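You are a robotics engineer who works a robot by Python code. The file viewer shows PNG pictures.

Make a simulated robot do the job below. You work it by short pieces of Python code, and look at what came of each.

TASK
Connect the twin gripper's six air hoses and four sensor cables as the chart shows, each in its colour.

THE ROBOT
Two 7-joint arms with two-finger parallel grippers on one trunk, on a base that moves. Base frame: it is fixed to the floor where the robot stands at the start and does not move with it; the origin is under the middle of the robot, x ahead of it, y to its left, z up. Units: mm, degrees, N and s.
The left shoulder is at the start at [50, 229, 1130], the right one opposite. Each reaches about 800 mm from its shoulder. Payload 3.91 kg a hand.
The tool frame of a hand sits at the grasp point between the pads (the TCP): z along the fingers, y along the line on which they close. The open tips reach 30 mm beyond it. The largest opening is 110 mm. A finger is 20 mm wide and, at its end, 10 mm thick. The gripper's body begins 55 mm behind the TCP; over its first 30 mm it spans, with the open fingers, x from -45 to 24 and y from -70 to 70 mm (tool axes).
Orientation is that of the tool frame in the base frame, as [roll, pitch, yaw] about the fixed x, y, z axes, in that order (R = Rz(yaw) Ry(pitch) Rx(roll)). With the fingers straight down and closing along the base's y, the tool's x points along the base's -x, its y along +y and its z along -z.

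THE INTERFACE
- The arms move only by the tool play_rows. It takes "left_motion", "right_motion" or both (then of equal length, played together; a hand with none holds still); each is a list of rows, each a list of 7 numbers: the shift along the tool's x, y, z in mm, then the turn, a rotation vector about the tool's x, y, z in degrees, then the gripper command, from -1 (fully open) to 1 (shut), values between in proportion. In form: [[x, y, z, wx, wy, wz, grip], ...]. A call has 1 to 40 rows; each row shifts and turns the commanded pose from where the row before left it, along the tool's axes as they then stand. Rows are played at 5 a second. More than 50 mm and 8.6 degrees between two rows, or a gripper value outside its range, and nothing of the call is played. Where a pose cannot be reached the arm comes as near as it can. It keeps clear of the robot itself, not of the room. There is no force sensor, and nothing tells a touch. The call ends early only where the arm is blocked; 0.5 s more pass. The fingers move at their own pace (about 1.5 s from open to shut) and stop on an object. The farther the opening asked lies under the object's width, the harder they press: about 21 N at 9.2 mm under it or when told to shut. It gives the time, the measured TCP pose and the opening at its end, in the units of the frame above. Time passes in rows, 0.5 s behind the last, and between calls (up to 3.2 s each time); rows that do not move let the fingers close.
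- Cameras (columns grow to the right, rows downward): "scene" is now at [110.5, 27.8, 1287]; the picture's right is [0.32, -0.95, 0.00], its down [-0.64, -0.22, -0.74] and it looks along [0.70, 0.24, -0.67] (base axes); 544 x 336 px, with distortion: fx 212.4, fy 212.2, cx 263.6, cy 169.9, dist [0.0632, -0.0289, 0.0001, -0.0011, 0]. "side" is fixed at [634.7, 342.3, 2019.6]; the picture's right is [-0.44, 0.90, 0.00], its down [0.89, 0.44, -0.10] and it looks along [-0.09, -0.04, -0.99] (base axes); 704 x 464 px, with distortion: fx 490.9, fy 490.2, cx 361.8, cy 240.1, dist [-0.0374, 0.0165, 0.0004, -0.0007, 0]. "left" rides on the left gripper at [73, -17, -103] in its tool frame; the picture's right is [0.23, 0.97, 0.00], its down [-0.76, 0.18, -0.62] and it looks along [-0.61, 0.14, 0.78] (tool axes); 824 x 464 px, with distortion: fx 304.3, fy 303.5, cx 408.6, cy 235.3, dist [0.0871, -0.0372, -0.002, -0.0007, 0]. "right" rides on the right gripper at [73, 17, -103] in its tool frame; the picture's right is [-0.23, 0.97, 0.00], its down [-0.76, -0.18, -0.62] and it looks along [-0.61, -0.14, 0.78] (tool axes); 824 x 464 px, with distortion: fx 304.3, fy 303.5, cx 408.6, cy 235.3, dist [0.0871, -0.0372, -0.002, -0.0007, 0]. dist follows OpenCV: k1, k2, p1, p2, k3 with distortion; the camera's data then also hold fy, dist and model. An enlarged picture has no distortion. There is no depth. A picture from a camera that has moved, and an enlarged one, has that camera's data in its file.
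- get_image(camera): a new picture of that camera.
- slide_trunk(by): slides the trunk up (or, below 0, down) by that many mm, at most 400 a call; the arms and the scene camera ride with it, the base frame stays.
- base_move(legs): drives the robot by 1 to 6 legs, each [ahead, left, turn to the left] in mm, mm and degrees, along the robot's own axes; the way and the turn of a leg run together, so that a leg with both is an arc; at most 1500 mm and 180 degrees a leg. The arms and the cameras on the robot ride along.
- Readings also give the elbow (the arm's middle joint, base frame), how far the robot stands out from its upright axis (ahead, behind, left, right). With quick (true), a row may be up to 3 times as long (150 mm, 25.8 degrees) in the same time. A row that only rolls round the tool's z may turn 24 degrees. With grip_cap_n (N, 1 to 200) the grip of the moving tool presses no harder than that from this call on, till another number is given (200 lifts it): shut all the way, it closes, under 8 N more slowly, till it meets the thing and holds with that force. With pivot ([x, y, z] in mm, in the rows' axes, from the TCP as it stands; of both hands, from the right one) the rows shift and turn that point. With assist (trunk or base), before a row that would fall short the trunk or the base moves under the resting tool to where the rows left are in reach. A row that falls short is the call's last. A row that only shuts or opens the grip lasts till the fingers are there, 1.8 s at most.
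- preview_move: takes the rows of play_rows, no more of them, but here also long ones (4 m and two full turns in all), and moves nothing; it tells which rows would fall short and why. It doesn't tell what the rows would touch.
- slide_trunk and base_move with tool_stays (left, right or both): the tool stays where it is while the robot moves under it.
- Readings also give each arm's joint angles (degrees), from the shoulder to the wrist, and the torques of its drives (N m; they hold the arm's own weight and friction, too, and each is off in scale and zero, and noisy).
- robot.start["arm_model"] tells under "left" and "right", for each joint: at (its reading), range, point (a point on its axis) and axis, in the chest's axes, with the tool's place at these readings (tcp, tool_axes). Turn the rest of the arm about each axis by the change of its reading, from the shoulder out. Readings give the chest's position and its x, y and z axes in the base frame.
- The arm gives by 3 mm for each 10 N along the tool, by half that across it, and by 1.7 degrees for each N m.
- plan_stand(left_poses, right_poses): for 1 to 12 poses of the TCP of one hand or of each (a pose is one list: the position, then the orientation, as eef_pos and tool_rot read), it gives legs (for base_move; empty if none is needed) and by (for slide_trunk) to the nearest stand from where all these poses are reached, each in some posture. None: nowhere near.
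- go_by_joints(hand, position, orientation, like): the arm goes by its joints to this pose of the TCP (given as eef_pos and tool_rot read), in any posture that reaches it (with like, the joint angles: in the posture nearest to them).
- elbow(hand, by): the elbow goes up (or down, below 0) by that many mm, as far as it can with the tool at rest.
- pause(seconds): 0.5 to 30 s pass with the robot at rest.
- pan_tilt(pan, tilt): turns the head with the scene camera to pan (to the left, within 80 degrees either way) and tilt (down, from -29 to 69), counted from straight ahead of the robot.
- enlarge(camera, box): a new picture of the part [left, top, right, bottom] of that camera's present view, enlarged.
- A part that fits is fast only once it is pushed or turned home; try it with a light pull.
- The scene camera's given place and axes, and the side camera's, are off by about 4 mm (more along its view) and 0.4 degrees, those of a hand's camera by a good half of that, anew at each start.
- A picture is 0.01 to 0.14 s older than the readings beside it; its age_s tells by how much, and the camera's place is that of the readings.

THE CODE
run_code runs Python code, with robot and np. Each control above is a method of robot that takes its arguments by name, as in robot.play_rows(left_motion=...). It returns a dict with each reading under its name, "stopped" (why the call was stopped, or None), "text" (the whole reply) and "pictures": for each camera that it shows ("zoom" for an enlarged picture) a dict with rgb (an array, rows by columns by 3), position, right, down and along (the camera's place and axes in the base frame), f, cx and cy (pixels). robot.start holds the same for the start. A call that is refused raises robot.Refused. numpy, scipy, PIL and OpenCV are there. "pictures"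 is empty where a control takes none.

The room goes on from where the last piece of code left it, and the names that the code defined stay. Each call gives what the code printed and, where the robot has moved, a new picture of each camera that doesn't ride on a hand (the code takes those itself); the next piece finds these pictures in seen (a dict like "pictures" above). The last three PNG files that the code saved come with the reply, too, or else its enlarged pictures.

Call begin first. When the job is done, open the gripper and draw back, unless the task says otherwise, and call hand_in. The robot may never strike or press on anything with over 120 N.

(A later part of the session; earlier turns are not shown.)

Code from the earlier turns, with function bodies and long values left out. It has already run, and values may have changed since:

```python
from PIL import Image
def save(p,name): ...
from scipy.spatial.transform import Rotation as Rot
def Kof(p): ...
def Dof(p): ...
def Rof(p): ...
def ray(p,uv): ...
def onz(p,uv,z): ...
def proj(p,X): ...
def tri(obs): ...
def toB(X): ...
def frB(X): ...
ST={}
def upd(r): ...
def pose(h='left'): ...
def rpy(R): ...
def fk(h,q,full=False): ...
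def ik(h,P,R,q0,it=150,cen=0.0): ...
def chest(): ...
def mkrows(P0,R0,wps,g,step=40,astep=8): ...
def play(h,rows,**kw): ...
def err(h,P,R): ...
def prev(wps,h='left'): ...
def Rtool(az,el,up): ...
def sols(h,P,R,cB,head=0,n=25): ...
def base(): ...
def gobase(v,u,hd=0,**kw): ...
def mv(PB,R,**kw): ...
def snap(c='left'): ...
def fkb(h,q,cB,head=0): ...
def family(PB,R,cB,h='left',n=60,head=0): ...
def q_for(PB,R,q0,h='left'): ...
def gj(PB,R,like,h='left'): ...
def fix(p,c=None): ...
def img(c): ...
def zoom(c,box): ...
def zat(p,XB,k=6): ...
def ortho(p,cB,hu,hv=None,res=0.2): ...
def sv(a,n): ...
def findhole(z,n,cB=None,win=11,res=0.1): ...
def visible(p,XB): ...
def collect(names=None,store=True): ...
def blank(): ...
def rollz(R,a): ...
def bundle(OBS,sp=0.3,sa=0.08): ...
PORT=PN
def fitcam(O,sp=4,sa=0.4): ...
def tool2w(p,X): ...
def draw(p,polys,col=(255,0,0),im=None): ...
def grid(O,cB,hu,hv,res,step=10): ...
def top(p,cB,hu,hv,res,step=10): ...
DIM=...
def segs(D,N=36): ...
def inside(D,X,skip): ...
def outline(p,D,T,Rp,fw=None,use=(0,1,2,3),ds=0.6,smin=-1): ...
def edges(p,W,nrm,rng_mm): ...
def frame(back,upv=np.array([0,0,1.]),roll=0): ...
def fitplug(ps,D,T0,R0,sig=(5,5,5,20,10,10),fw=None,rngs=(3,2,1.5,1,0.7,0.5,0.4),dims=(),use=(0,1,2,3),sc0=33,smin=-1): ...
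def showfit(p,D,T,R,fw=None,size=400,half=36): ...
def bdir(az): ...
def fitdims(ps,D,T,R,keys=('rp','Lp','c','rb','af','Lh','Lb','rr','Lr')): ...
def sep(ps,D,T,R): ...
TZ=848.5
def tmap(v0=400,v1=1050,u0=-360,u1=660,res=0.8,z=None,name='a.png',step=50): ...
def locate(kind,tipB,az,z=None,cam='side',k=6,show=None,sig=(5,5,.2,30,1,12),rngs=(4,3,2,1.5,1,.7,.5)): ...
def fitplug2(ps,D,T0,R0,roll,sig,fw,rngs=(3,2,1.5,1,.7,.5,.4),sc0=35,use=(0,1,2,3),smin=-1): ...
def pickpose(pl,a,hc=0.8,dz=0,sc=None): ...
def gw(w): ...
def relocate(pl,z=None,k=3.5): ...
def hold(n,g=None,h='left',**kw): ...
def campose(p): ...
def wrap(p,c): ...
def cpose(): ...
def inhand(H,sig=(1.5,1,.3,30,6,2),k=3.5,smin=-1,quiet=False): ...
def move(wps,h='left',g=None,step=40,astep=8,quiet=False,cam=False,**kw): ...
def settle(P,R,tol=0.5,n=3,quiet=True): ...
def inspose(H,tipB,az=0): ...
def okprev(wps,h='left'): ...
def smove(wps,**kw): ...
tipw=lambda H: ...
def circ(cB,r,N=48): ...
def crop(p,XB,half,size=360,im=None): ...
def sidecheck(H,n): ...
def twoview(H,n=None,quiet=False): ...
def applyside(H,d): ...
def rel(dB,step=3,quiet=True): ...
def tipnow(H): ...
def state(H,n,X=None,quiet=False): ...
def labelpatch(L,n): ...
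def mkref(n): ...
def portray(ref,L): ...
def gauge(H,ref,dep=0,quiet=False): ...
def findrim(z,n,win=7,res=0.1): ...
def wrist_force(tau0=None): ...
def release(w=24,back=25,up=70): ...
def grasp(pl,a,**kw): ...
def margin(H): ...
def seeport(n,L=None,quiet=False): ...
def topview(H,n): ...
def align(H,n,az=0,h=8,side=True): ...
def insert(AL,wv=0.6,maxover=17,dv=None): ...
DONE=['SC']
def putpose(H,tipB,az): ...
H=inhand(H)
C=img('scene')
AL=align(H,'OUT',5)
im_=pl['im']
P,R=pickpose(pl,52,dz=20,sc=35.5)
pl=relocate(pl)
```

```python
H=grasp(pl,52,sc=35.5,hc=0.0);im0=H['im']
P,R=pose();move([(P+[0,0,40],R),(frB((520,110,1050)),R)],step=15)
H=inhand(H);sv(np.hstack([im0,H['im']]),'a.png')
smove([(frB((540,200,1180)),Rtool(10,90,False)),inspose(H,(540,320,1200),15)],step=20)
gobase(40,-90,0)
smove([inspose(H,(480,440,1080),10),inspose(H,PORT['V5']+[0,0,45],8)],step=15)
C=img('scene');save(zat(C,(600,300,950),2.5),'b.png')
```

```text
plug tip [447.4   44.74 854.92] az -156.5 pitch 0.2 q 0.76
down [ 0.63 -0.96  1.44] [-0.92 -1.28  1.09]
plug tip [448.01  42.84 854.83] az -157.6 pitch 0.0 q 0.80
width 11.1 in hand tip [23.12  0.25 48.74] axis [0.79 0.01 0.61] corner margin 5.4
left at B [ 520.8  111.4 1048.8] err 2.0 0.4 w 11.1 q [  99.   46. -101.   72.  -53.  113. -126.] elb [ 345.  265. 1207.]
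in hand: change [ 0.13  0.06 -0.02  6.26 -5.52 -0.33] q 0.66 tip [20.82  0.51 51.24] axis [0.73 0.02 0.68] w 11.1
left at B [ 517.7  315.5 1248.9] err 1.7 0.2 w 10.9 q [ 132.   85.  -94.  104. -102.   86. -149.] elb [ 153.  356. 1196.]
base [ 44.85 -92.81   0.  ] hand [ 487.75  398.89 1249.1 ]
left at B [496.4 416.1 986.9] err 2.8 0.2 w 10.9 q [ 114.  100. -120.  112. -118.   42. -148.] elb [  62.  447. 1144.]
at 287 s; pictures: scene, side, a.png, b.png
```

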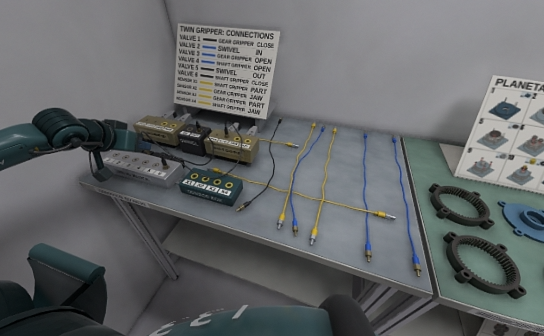

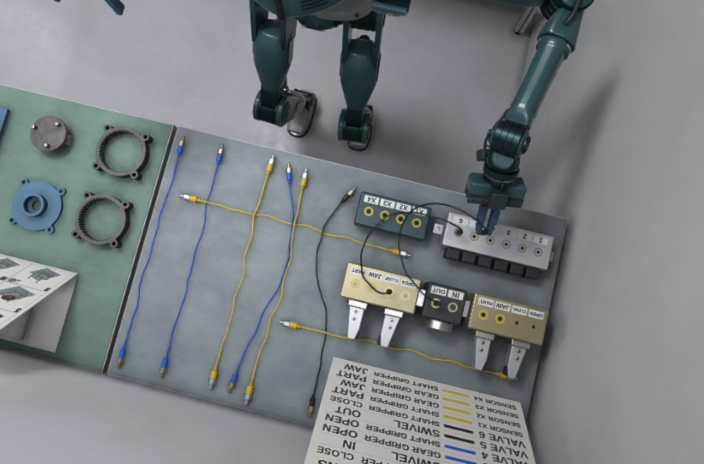

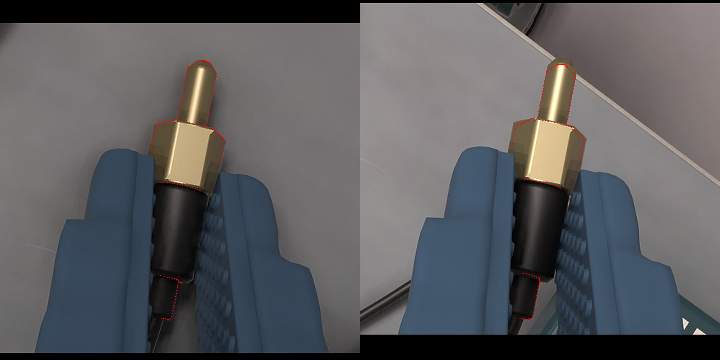

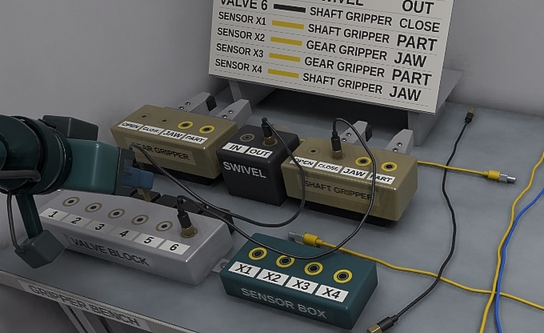

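```python
def inhand(H,sig=(1.5,1,.3,30,6,2),k=3.5,smin=-1,quiet=False,multi=True):
    L=img('left');Pt,Rt=L['tool'];D=DIM[H['kind']];T=Rt@H['T']+Pt;Rf=Rt@H['R'];up=np.cross(Rf[:,0],Rt[:,1]);R0=frame(Rf[:,0],up*np.sign(up@Rt[:,0]))
    ro=np.degrees(np.arctan2(Rf[:,1]@R0[:,2],Rf[:,1]@R0[:,1]))
    p=zat(L,toB(T+Rf[:,0]*22),k);fw=ST['left_width'];Pt,Rt=p['tool'];best=None
    for rngs,dr in([((.6,.5,.4),0),((2,1.5,1,.7,.5,.4),0),((1,.7,.5,.4),20),((1,.7,.5,.4),-20)] if multi else [((2,1.5,1,.7,.5,.4),0)]):
        Ti,Ri,q,x=fitplug2([p],D,T,R0,ro+dr,sig,fw,rngs=rngs,smin=smin);x[3]-=ro
        if best is None or q>best[2]+0.02: best=(Ti,Ri,q,x)
        if q>0.85: break
    Ti,Ri,q,x=best
    H2=dict(H,T=Rt.T@(Ti-Pt),R=Rt.T@Ri,im=showfit(p,D,Ti,Ri,fw,size=360),p=p,q=q,x=x)
    if not quiet: print('in hand: change',x,'q %.2f'%q,'tip',H2['T'],'axis',-H2['R'][:,0],'w',fw)
    return H2
d0=-H['R'][:,0];d1=np.array([0.79,0.01,0.612]);d1/=np.linalg.norm(d1)
H=dict(H,T=np.array([23.12,0.25,48.74]),R=Rot.from_rotvec(np.cross(d0,d1)).as_matrix()@H['R'])
H=inhand(H,sig=(1.5,1,.2,30,2,2))
smove(inspose(H,PORT['V5']+[0,0,25],8),step=10)
AL=align(H,'V5',8)
```

```text
in hand: change [ 0.01 -0.09  0.03 -5.56  0.59  0.22] q 0.91 tip [23.35  0.02 48.43] axis [0.8  0.01 0.6 ] w 10.9
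left at B [494.3 413.7 966.7] err 0.9 0.3 w 10.9 q [ 113.  102. -126.  113. -132.   33. -138.] elb [  53.  443. 1137.]
in hand: change [ 0.    0.04  0.02  1.07 -0.31  0.01] q 0.86 tip [23.24  0.05 48.56] axis [0.79 0.01 0.61] w 10.9
port V5 seen off by [ 0.97 -0.42  2.11] score 0.59
tip rel (hand cam) [-2.16 -0.28  8.81] margin 5.5
top view: tip rel [-0.61 -0.36 10.93] vs kinematics [0.58 0.34 0.  ] q 0.48
at 289 s; pictures: scene, side, a.png
```

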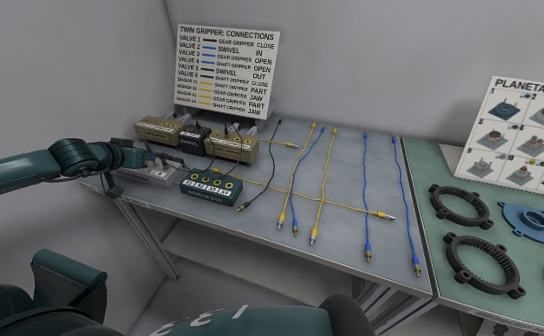

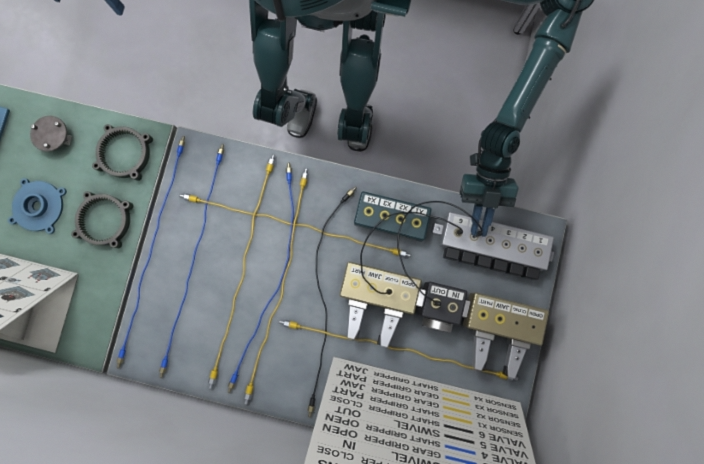

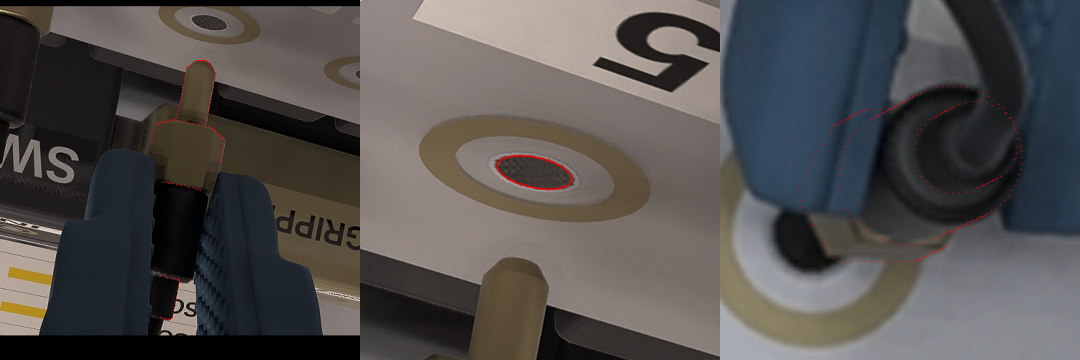

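```python
if insert(AL): release();DONE.append('V5')
smove([(frB((420,350,1090)),Rtool(10,60,False)),(frB((400,200,1110)),Rtool(10,80,False))])
tmap(400,1050,-350,640,0.9,name='b.png')
```

```text
depth -4.1 hole-axis [ 0.15 -0.58  0.  ] match 0.98 tilt [-0.41  0.3 ] slip [0.08 0.03 0.12 0.09] q 0.85 w 10.9
depth -3.7 hole-axis [-0.01  0.05 -0.  ] match 0.97 tilt [-0.23  0.23] slip [-0.03 -0.03  0.1  -0.05] q 0.85 w 10.9
cmd,depth,slip,pitch [(0.3, -0.5, 0.0, 0.2), (4.3, 3.3, 0.1, 0.6), (8.3, 6.6, 0.1, 0.5), (11.3, 7.9, 0.1, 0.5), (14.3, 9.2, 0.1, 0.6), (17.3, 9.9, 0.1, 0.6), (20.3, 13.4, 0.1, 0.6)] tau [0.37, -4.96, 3.17, 1.84, 0.5, -0.65, 0.06]
depth 14.1 hole-axis [ 0.11 -0.41 -0.01] match 0.89 tilt [ 0.68 -0.89] slip [ 0.24  0.15 -0.07 -1.03] q 0.83 w 10.9
pull tau [7.3, -4.69, 10.92, 1.27, -0.85, -1.41, 0.0]
SEATED V5
left at B [ 399.9  200.7 1109.7] err 0.8 0.1 w 24.1 q [ 108.   72.  -82.  126.  -80.  102. -114.] elb [ 202.  428. 1206.]
at 303 s; pictures: scene, side, a.png, b.png
```

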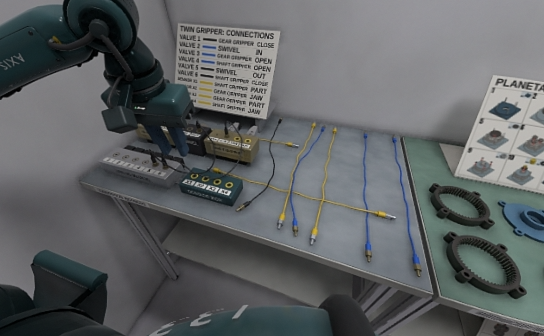

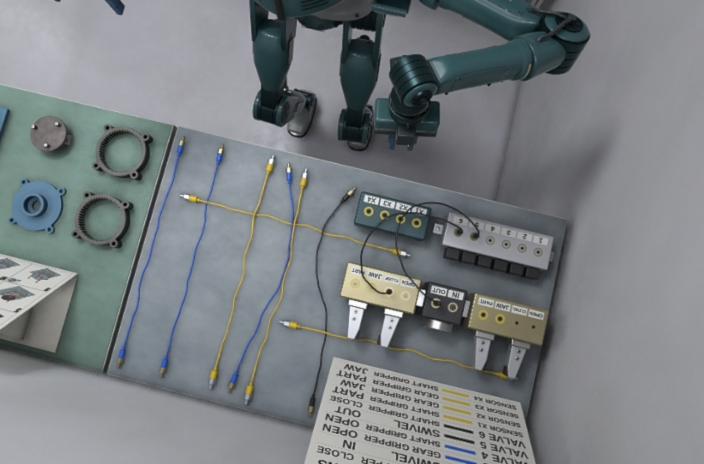

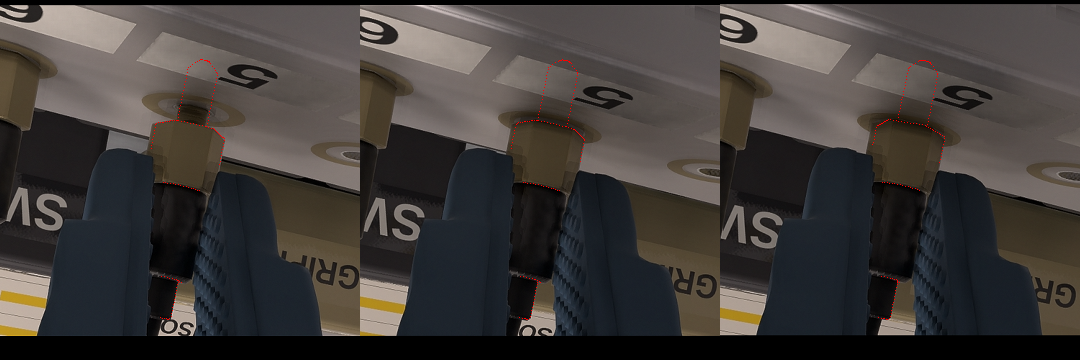

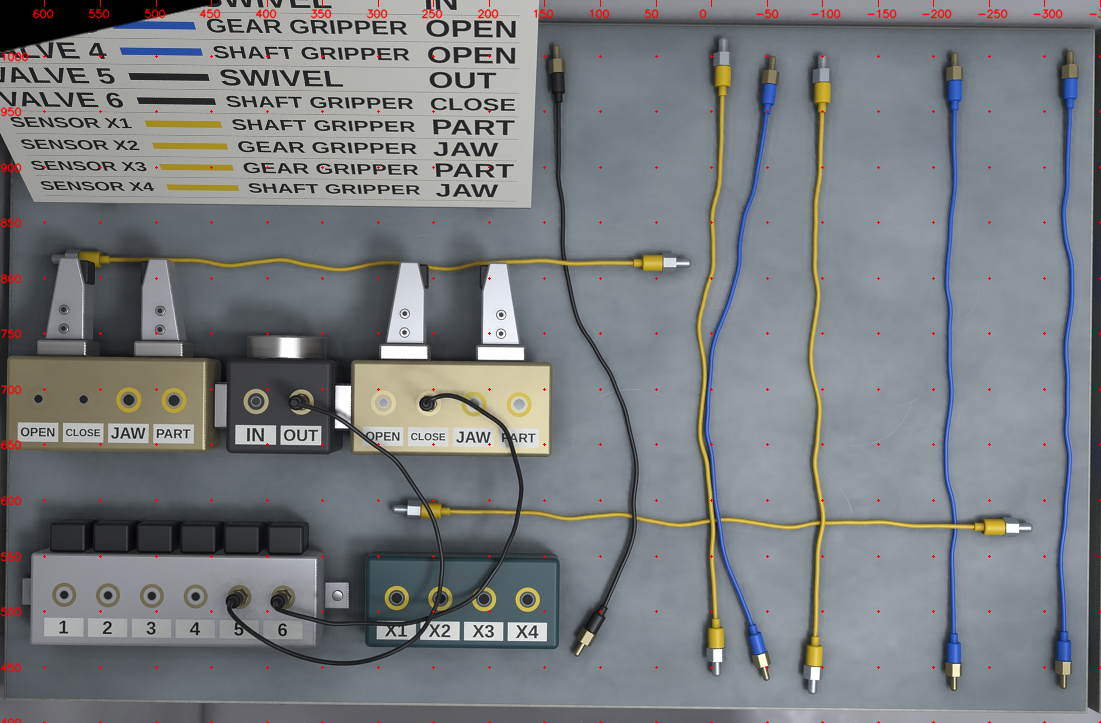

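```python
def hover(kind,tip,az,a,w=28,pre=None,sc=None):
    pl=locate(kind,tip,az);im_=pl['im'];P,R=pickpose(pl,a,dz=20,sc=sc or SC[kind])
    smove((pre or [])+[(P+[0,0,90],R),(P,R)],g=gw(w))
    pl=relocate(pl);pl['im0']=im_;sv(np.hstack([im_,pl['im']]),'a.png');return pl
SC={'h':35.5,'s':35.}
def take(pl,a,lift=45):
    H=grasp(pl,a,sc=SC[pl['kind']],hc=0.0);im0=H['im']
    P,R=pose();move((P+[0,0,lift],R),step=12,quiet=True)
    H=inhand(H,sig=(1.5,1,.2,30,2,2));sv(np.hstack([pl['im'],im0,H['im']]),'a.png');return H
gobase(100,-150,-30)
smove((frB((480,-80,1100)),Rtool(0,90,False)))
pl=hover('h',(429,-218),180,40)
```

```text
base [  96.41 -148.56  -30.4 ] hand [ 555.15  -76.67 1109.2 ]
left at B [ 480.7  -79.3 1101.2] err 1.6 0.2 w 24.1 q [109.  69. -81. 134. -67. 104. -82.] elb [ 507.  208. 1214.]
plug tip [ 428.67 -217.72  854.38] az -179.5 pitch -0.5 q 0.56
left at B [ 480.8 -217.9  893.8] err 2.9 0.4 w 28.2 q [  73.   40.  -94.   88.  -53.   88. -108.] elb [ 555.   62. 1099.]
plug tip [ 429.07 -215.47  854.72] az 179.9 pitch 0.0 q 0.77
at 309 s; pictures: scene, side, a.png
```

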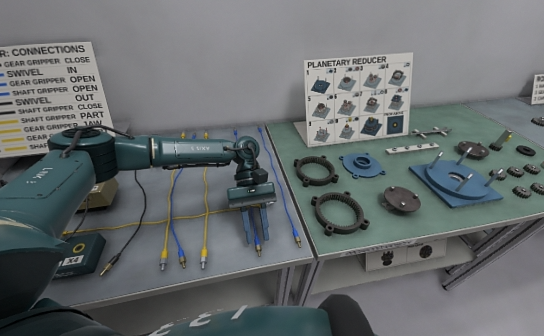

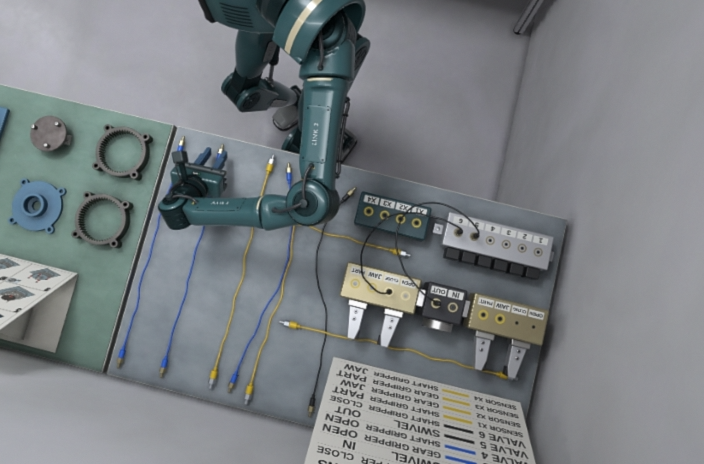

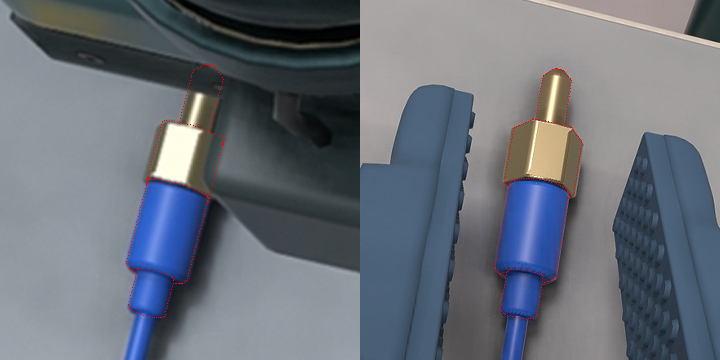

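```python
H=take(pl,40)
P,R=pose();smove([(frB((480,-210,1040)),Rtool(180,55,True)),(frB((470,-205,1150)),Rtool(180,85,True))],step=15)
gobase(60,-170,0)
tmap(500,1050,-350,200,0.9,name='b.png')
```

```text
plug tip [ 427.52 -216.68  854.67] az 179.9 pitch -0.1 q 0.81
down [0.72 0.68 2.35] [0.09 0.3  1.74]
plug tip [ 428.49 -215.8   854.67] az 179.8 pitch -0.1 q 0.82
width 11.3 in hand tip [16.13  0.03 52.71] axis [0.65 0.   0.76] corner margin 5.3
in hand: change [ 0.07 -0.06  0.   -0.14 -0.2  -0.03] q 0.85 tip [16.2  -0.05 52.48] axis [0.64 0.   0.77] w 11.3
left at B [ 473.  -202.6 1150. ] err 3.8 0.5 w 11.3 q [114.  43. -84. 114. -60. 101. -74.] elb [ 548.   85. 1265.]
base [  59.8  -170.43    0.2 ] hand [ 412.83  -26.28 1148.7 ]
at 321 s; pictures: scene, side, a.png, b.png
```

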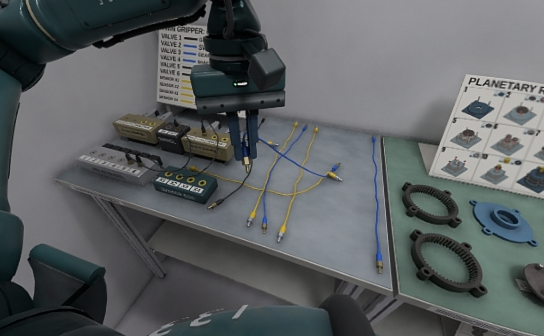

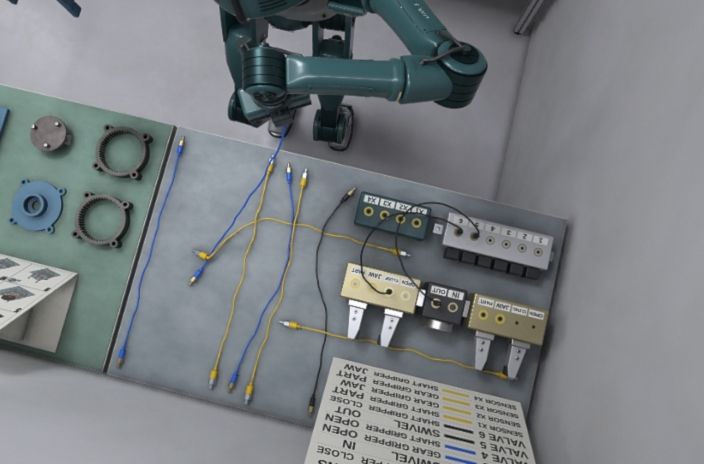

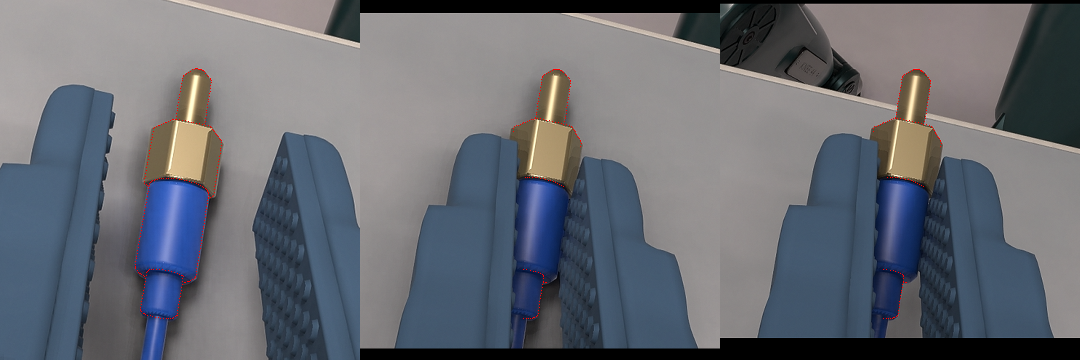

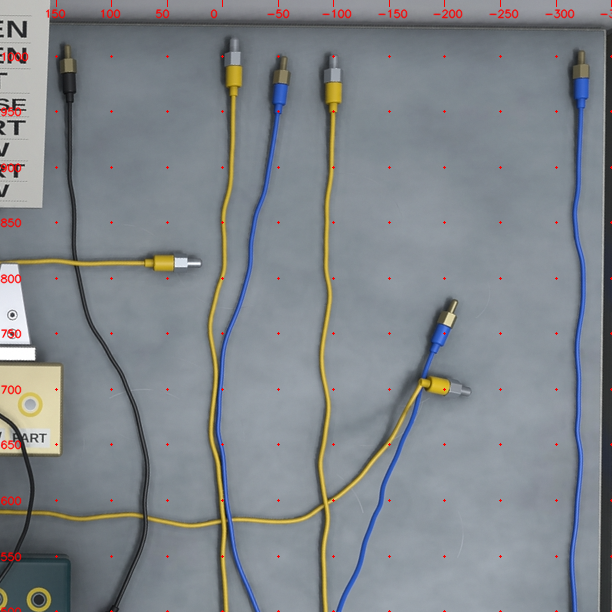

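```python
C=img('scene');save(zat(C,(660,-150,880),4),'a.png')
S=img('side');save(zat(S,(700,-180,860),6),'b.png')
```

```text
at 321 s; pictures: a.png, b.png
```

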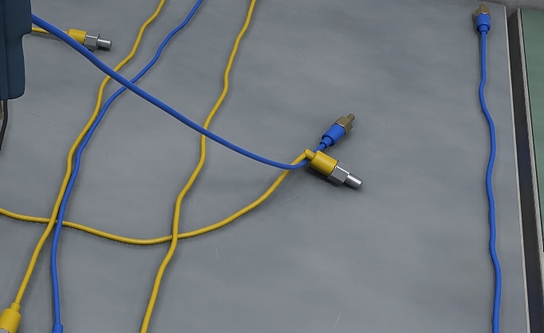

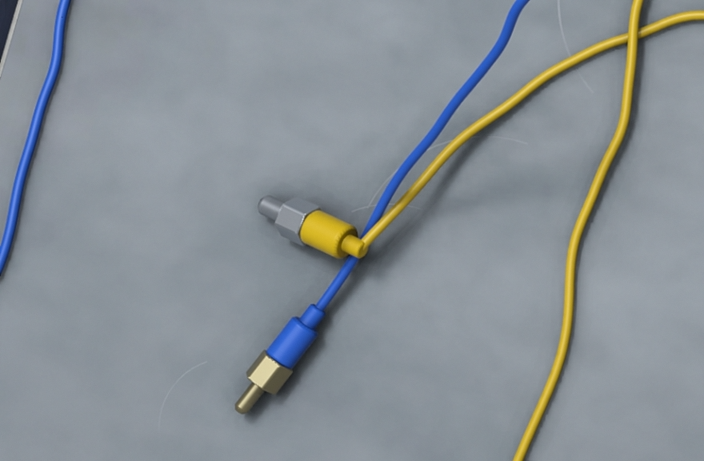

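```python
P,R=pose();smove((frB((560,-120,1150)),R),step=15)
upd(robot.slide_trunk(by=100))
smove([inspose(H,(640,-150,1290),0),inspose(H,(650,-150,1400),0)],step=10)
upd(robot.pause(seconds=1.5))
C=img('scene');save(zat(C,(680,-160,900),4),'a.png')
```

```text
left at B [ 559.3 -120.3 1150.2] err 0.8 0.1 w 11.3 q [110.  15. -88.  70. -69. 102. -91.] elb [ 394.  121. 1272.]
left at B [ 624.9 -150.3 1453.4] err 4.7 0.3 w 11.3 q [ 128.    6.  -86.   57.  -93.   92. -129.] elb [ 354.   69. 1458.]
at 334 s; pictures: scene, side, a.png
```

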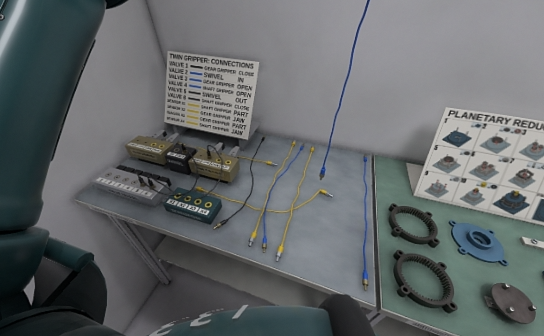

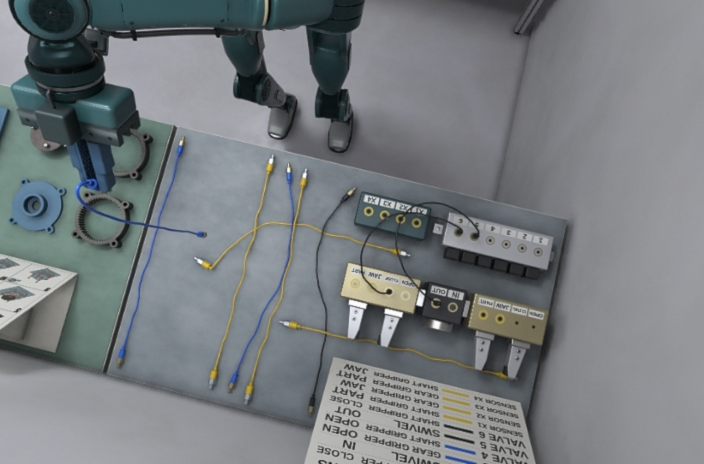

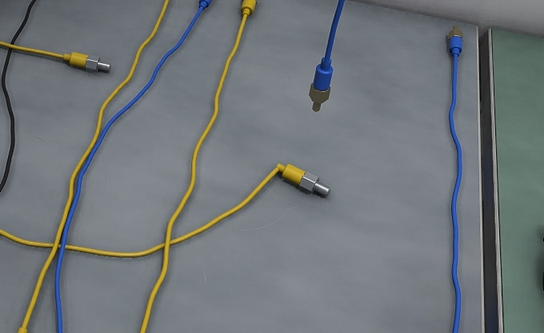

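```python
S=img('side');C=img('scene');X,e=tri([(S,(203.5,235)),(C,(321,180))]);print(toB(X),e)
off=toB(X)-tipw(H);print(off)
tgt=np.array([535,-175,TZ+25])-off
smove([inspose(H,tgt+[0,0,60],0),inspose(H,tgt,0)],step=8)
upd(robot.pause(seconds=3));t=tipw(H)
smove([inspose(H,t+[0,10,-40],0),inspose(H,t+[20,90,-90],0),inspose(H,(590,80,1130),0)],step=10)
upd(robot.slide_trunk(by=-100,tool_stays='left'))
smove([inspose(H,(660,220,1040),5),inspose(H,PORT['SO']+[0,0,45],5)],step=12)
tmap(420,800,-260,400,0.8,name='b.png')
```

```text
[ 658.53 -160.14  970.25] [6.294985003582502, 6.294985003582379]
[  11.81   -9.75 -432.14]
left at B [ 504.6 -166.  1356.3] err 2.9 0.2 w 11.3 q [128.  16. -86. 100. -92.  93. -97.] elb [ 349.  127. 1454.]
left at B [ 568.5   79.7 1180.9] err 0.6 0.2 w 11.3 q [ 111.   61. -102.  120. -113.   70. -116.] elb [ 271.  325. 1318.]
left at B [ 668.9  284.8 1022.8] err 3.0 0.8 w 11.3 q [ 104.   66. -108.   82. -100.   48. -153.] elb [ 250.  335. 1190.]
at 363 s; pictures: scene, side, b.png
```

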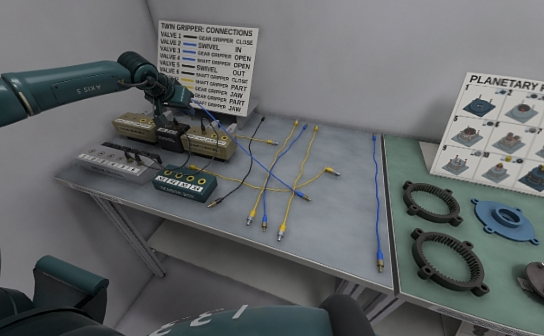

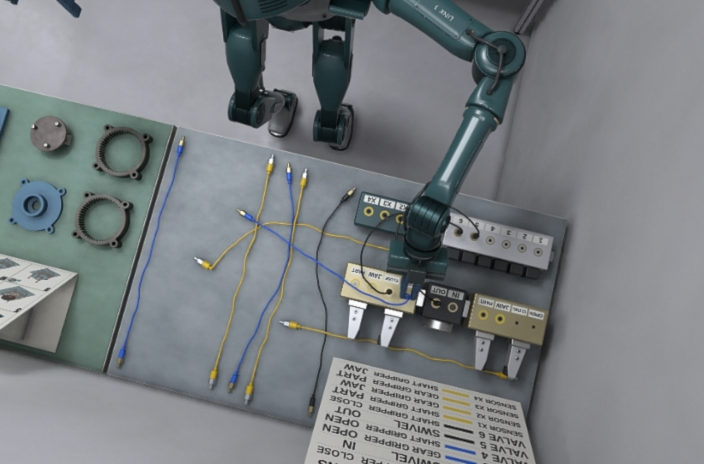

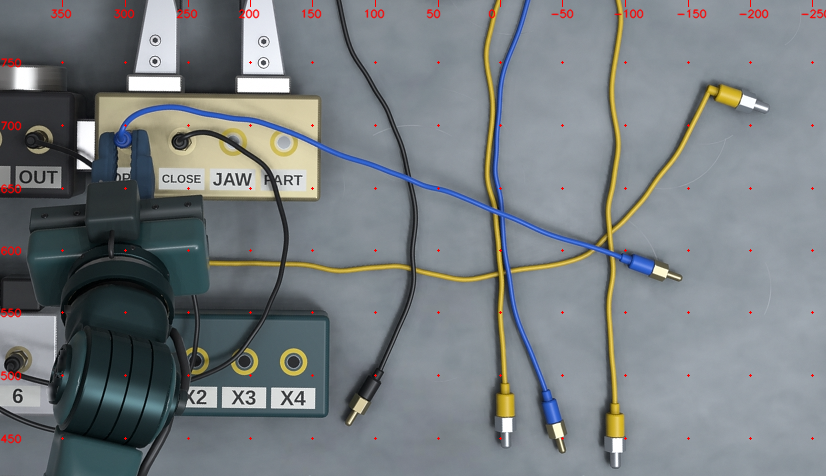

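```python
smove(inspose(H,PORT['SO']+[0,0,22],5),step=10)
AL=align(H,'SO',5)
C=img('scene');save(zat(C,(640,280,960),4),'b.png')
```

```text
left at B [ 667.4  287.7 1001.3] err 0.9 0.5 w 11.3 q [ 102.   66. -109.   82. -102.   46. -152.] elb [ 252.  336. 1181.]
in hand: change [ 0.19 -0.02  0.02  0.88  0.64  0.08] q 0.89 tip [16.39 -0.12 52.07] axis [0.65 0.   0.76] w 11.3
port SO seen off by [0.2  0.42 0.46] score 0.75
tip rel (hand cam) [-1.78 -0.82  7.44] margin 5.6
top view: tip rel [-2.2  -0.66  7.91] vs kinematics [-0.63 -0.26  0.01] q 0.55
at 364 s; pictures: scene, side, a.png, b.png
```

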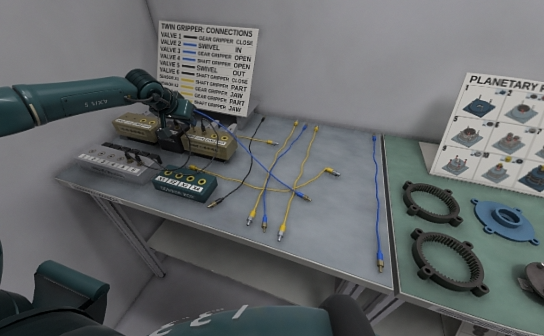

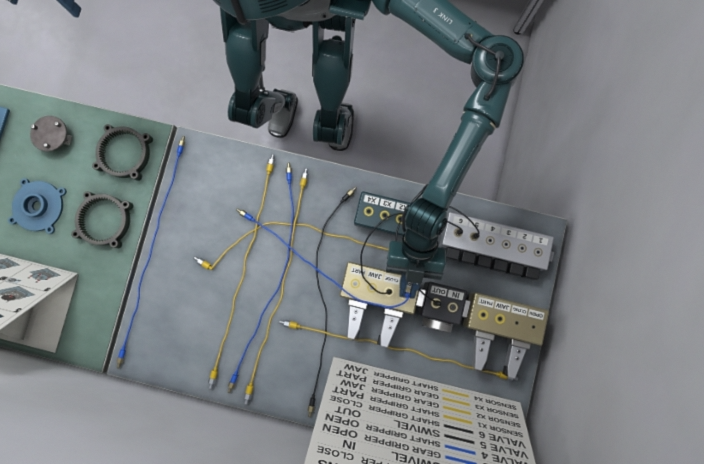

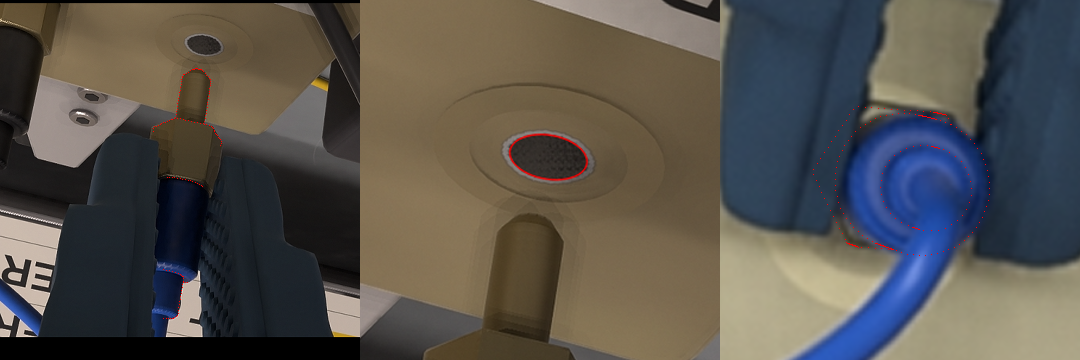

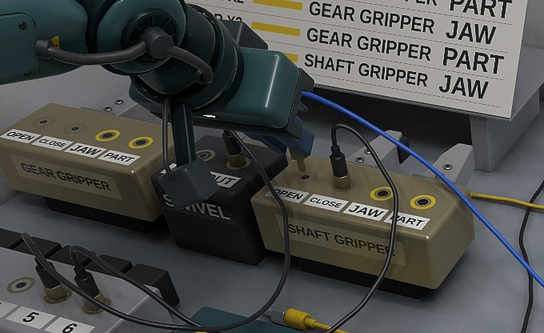

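```python
if insert(AL):
    release(w=22);DONE.append('SO');Image.open('a.png').save('c.png')
    smove([(frB((560,200,1100)),Rtool(0,75,False)),(frB((450,20,1100)),Rtool(-60,90,True))])
    pl=hover('h',(578,-146),-112,46)
```

```text
depth -4.1 hole-axis [ 0.02 -0.09  0.  ] match 0.99 tilt [0.61 0.16] slip [-0.04 -0.01 -0.29 -0.07] q 0.95 w 11.3
cmd,depth,slip,pitch [(-0.1, -0.7, 0.0, 0.8), (3.9, 2.9, 0.0, 1.1), (7.9, 4.6, 0.0, 1.1), (10.9, 7.2, 0.0, 1.1), (13.9, 8.1, 0.0, 1.2), (16.9, 8.9, 0.0, 1.1), (19.9, 9.8, 0.0, 1.1), (22.9, 14.1, 0.0, 1.2)] tau [5.15, -1.8, 3.49, -0.22, 0.36, 0.22, -0.01]
depth 13.8 hole-axis [-0.04  0.21  0.  ] match 0.91 tilt [ 1.06 -0.07] slip [ 0.11 -0.09  0.18 -0.21] q 0.94 w 11.3
pull tau [14.77, -0.56, 9.85, -1.41, -0.49, -0.82, -0.09]
SEATED SO
left at B [ 450.4   16.4 1102.2] err 4.2 0.2 w 22.2 q [ 124.   47. -105.  114.  -66.   90.    3.] elb [ 298.  277. 1282.]
plug tip [ 577.94 -145.38  854.53] az -107.4 pitch -0.3 q 0.63
left at B [590.9 -98.4 895.7] err 2.5 0.5 w 28.0 q [ 78.  28. -93.  64. -51.  68. -85.] elb [ 388.  186. 1099.]
plug tip [ 578.43 -145.88  854.8 ] az -107.3 pitch 0.1 q 0.77
at 383 s; pictures: scene, side, c.png, a.png
```

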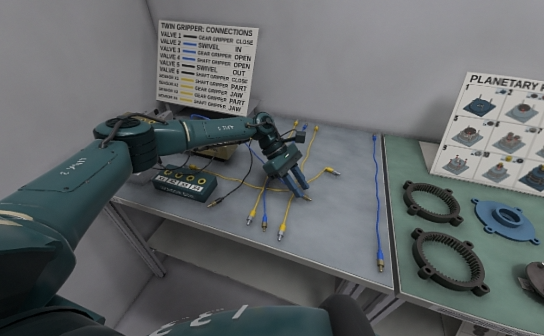

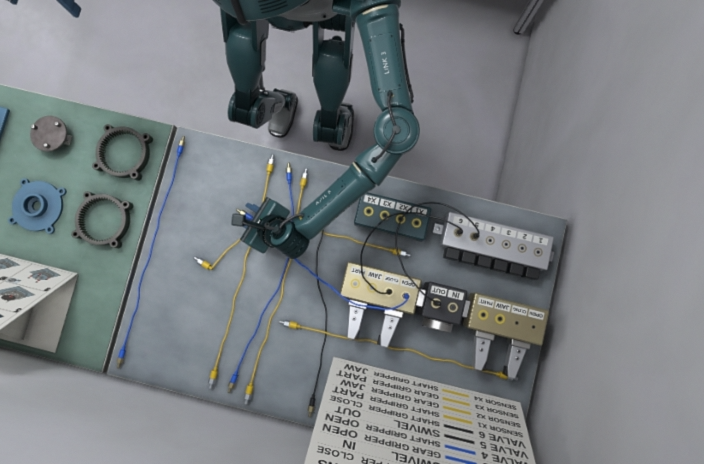

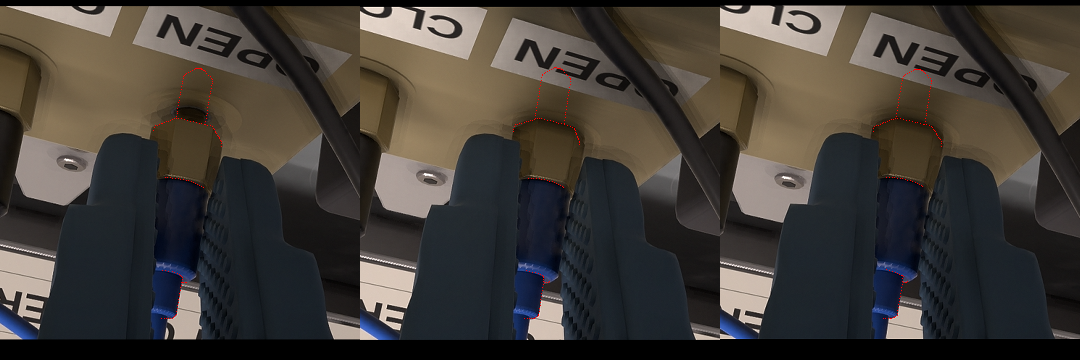

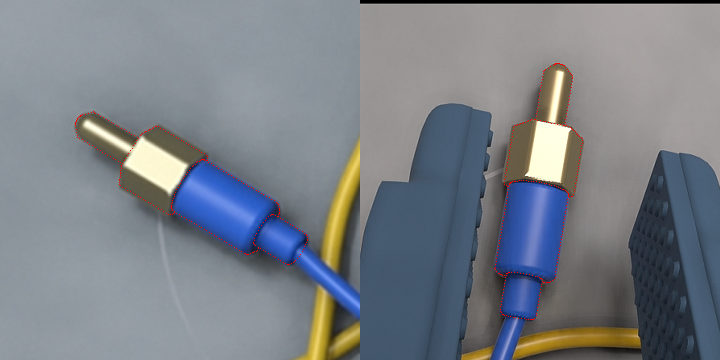

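```python
H=take(pl,46);Image.open('a.png').save('c.png')
smove([(frB((590,0,1060)),Rtool(-110,70,True)),(frB((560,130,1200)),Rtool(30,85,False)),inspose(H,(540,280,1220),15)],step=20)
gobase(45,-70,0)
smove([inspose(H,(500,470,1100),12),inspose(H,PORT['V4']+[0,0,60],10),inspose(H,PORT['V4']+[0,0,22],10)],step=15)
AL=align(H,'V4',10)
C=img('scene');save(zat(C,(600,300,950),2.5),'b.png')
```

```text
plug tip [ 578.71 -145.07  855.01] az -107.4 pitch 0.3 q 0.75
down [-1.6   0.24  2.29] [-0.92  1.43  1.05]
plug tip [ 576.94 -145.03  854.8 ] az -107.7 pitch 0.0 q 0.74
width 11.3 in hand tip [19.77  0.22 52.13] axis [0.72 0.01 0.7 ] corner margin 4.8
in hand: change [ 0.32 -0.    0.02  2.99  1.32  0.16] q 0.86 tip [20.11  0.12 51.31] axis [0.73 0.   0.68] w 11.3
left at B [ 520.2  272.7 1270. ] err 3.6 0.5 w 11.3 q [ 129.   78.  -89.  105. -102.   90. -142.] elb [ 174.  357. 1218.]
base [ 47.45 -70.51   0.2 ] hand [ 506.19  373.47 1269.5 ]
left at B [497.8 452.3 964.1] err 2.5 0.4 w 11.3 q [ 102.   99. -113.  110. -123.   37. -142.] elb [  67.  472. 1150.]
in hand: change [-0.37 -0.01  0.   -3.83 -1.19  0.04] q 0.81 tip [19.89  0.08 52.08] axis [0.72 0.   0.69] w 11.3
port V4 seen off by [0.48 0.28 1.09] score 0.81
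tip rel (hand cam) [ 0.25 -0.04  7.66] margin 4.8
top view: tip rel [-0.45 -0.15  8.72] vs kinematics [-1.18 -0.39 -0.02] q 0.44
at 402 s; pictures: scene, side, c.png, a.png, b.png
```

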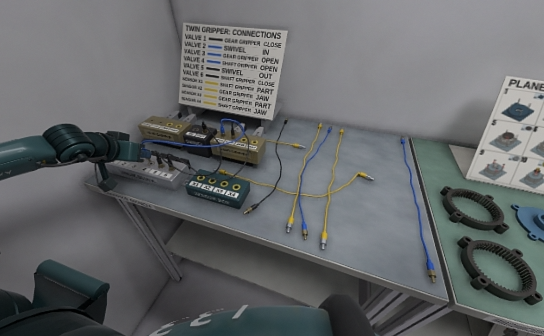

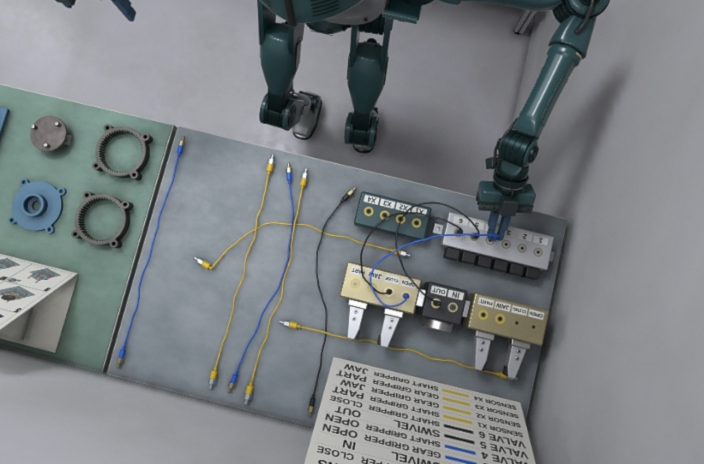

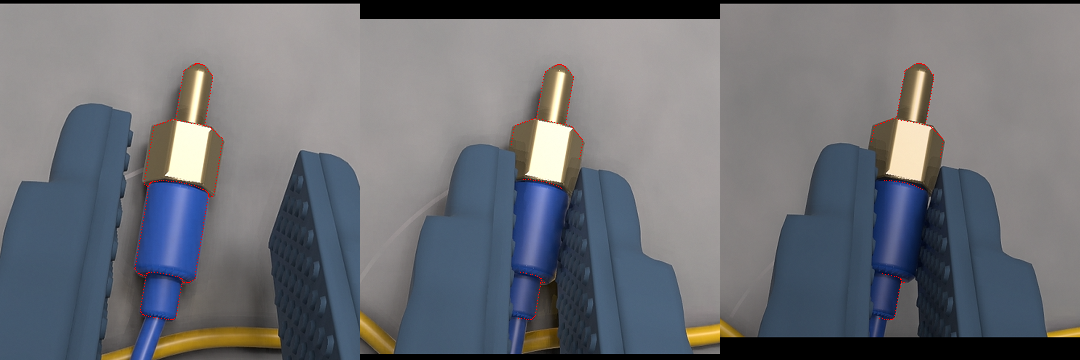

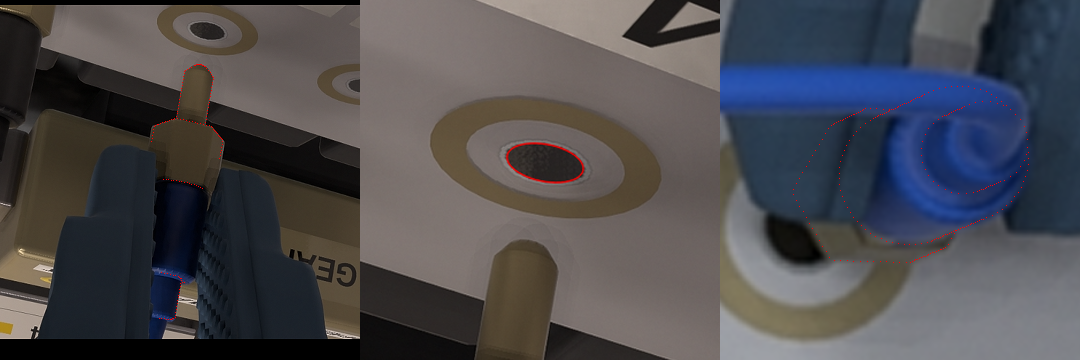

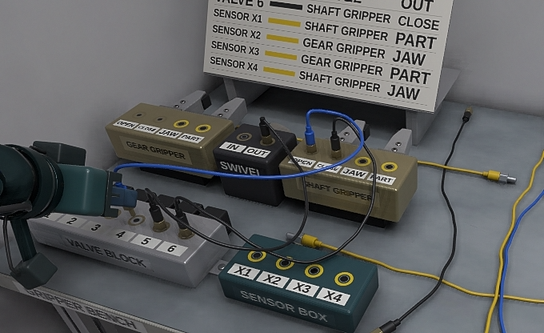

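```python
if insert(AL):
    release(w=22);DONE.append('V4')
    smove([(frB((420,380,1090)),Rtool(10,60,False)),(frB((400,200,1110)),Rtool(10,80,False))])
    tmap(400,1050,-350,640,0.9,name='b.png')
```

```text
depth -4.1 hole-axis [ 0.25 -0.86  0.  ] match 0.99 tilt [-1.46 -0.1 ] slip [-0.04  0.01 -0.53 -0.02] q 0.80 w 11.3
depth -4.9 hole-axis [ 0.02 -0.06  0.  ] match 0.99 tilt [-1.6  -0.16] slip [-0.01 -0.   -0.16 -0.03] q 0.82 w 11.3
cmd,depth,slip,pitch [(-0.9, -0.2, -0.0, 0.6), (3.1, 2.7, 0.1, -0.4), (7.1, 5.0, 0.2, 0.7), (10.1, 7.7, 0.2, 0.7), (13.1, 8.8, 0.2, 0.7), (16.1, 9.7, 0.3, 0.7), (19.1, 10.4, 0.2, 0.8), (22.1, 14.1, 0.3, 0.1)] tau [-0.93, -1.85, 1.72, 0.01, 0.36, 0.44, 0.04]
depth 14.1 hole-axis [ 0.09 -0.31 -0.  ] match 0.90 tilt [-0.9  -0.43] slip [ 0.3   0.05  0.39 -0.56] q 0.87 w 11.4
pull tau [5.75, -0.67, 9.71, -0.1, -0.6, -0.68, -0.08]
SEATED V4
left at B [ 400.8  200.2 1109.3] err 1.1 0.7 w 22.5 q [ 112.   67.  -85.  127.  -77.  102. -109.] elb [ 221.  440. 1213.]
at 416 s; pictures: scene, side, a.png, b.png
```

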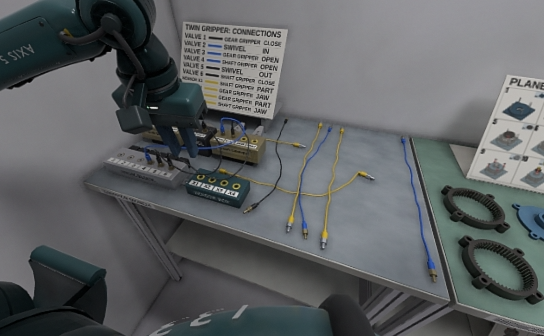

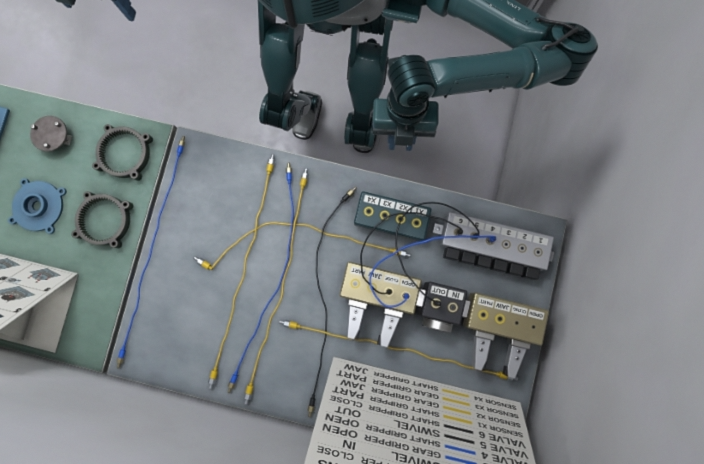

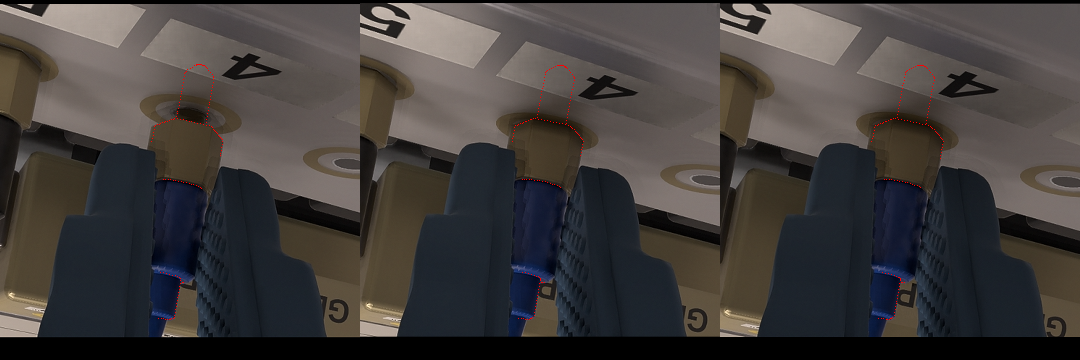

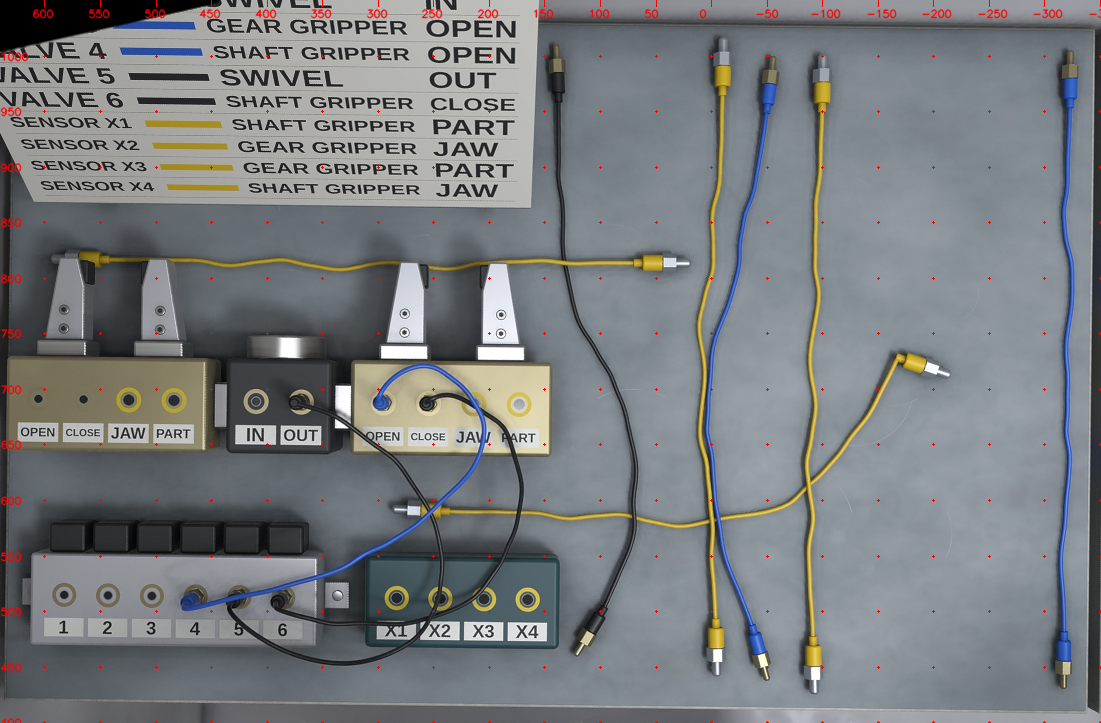

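```python
gobase(95,0,-30)
smove((frB((480,110,1100)),Rtool(0,90,False)))
pl=hover('h',(439,-48),-165,55,w=24)
```

```text
base [ 95.17   2.68 -29.4 ] hand [ 535.38   59.22 1109.8 ]
left at B [ 480.4  112.7 1098.6] err 3.1 0.4 w 22.5 q [110.  78. -83. 136. -67. 105. -89.] elb [ 465.  403. 1201.]
plug tip [438.21 -49.99 854.39] az -164.5 pitch -0.5 q 0.57
left at B [482.7 -38.4 900.8] err 1.8 0.4 w 24.4 q [  82.   52. -100.  106.  -63.   72.  -90.] elb [ 544.  281. 1132.]
plug tip [438.7  -49.34 854.83] az -164.4 pitch 0.1 q 0.73
at 422 s; pictures: scene, side, a.png
```

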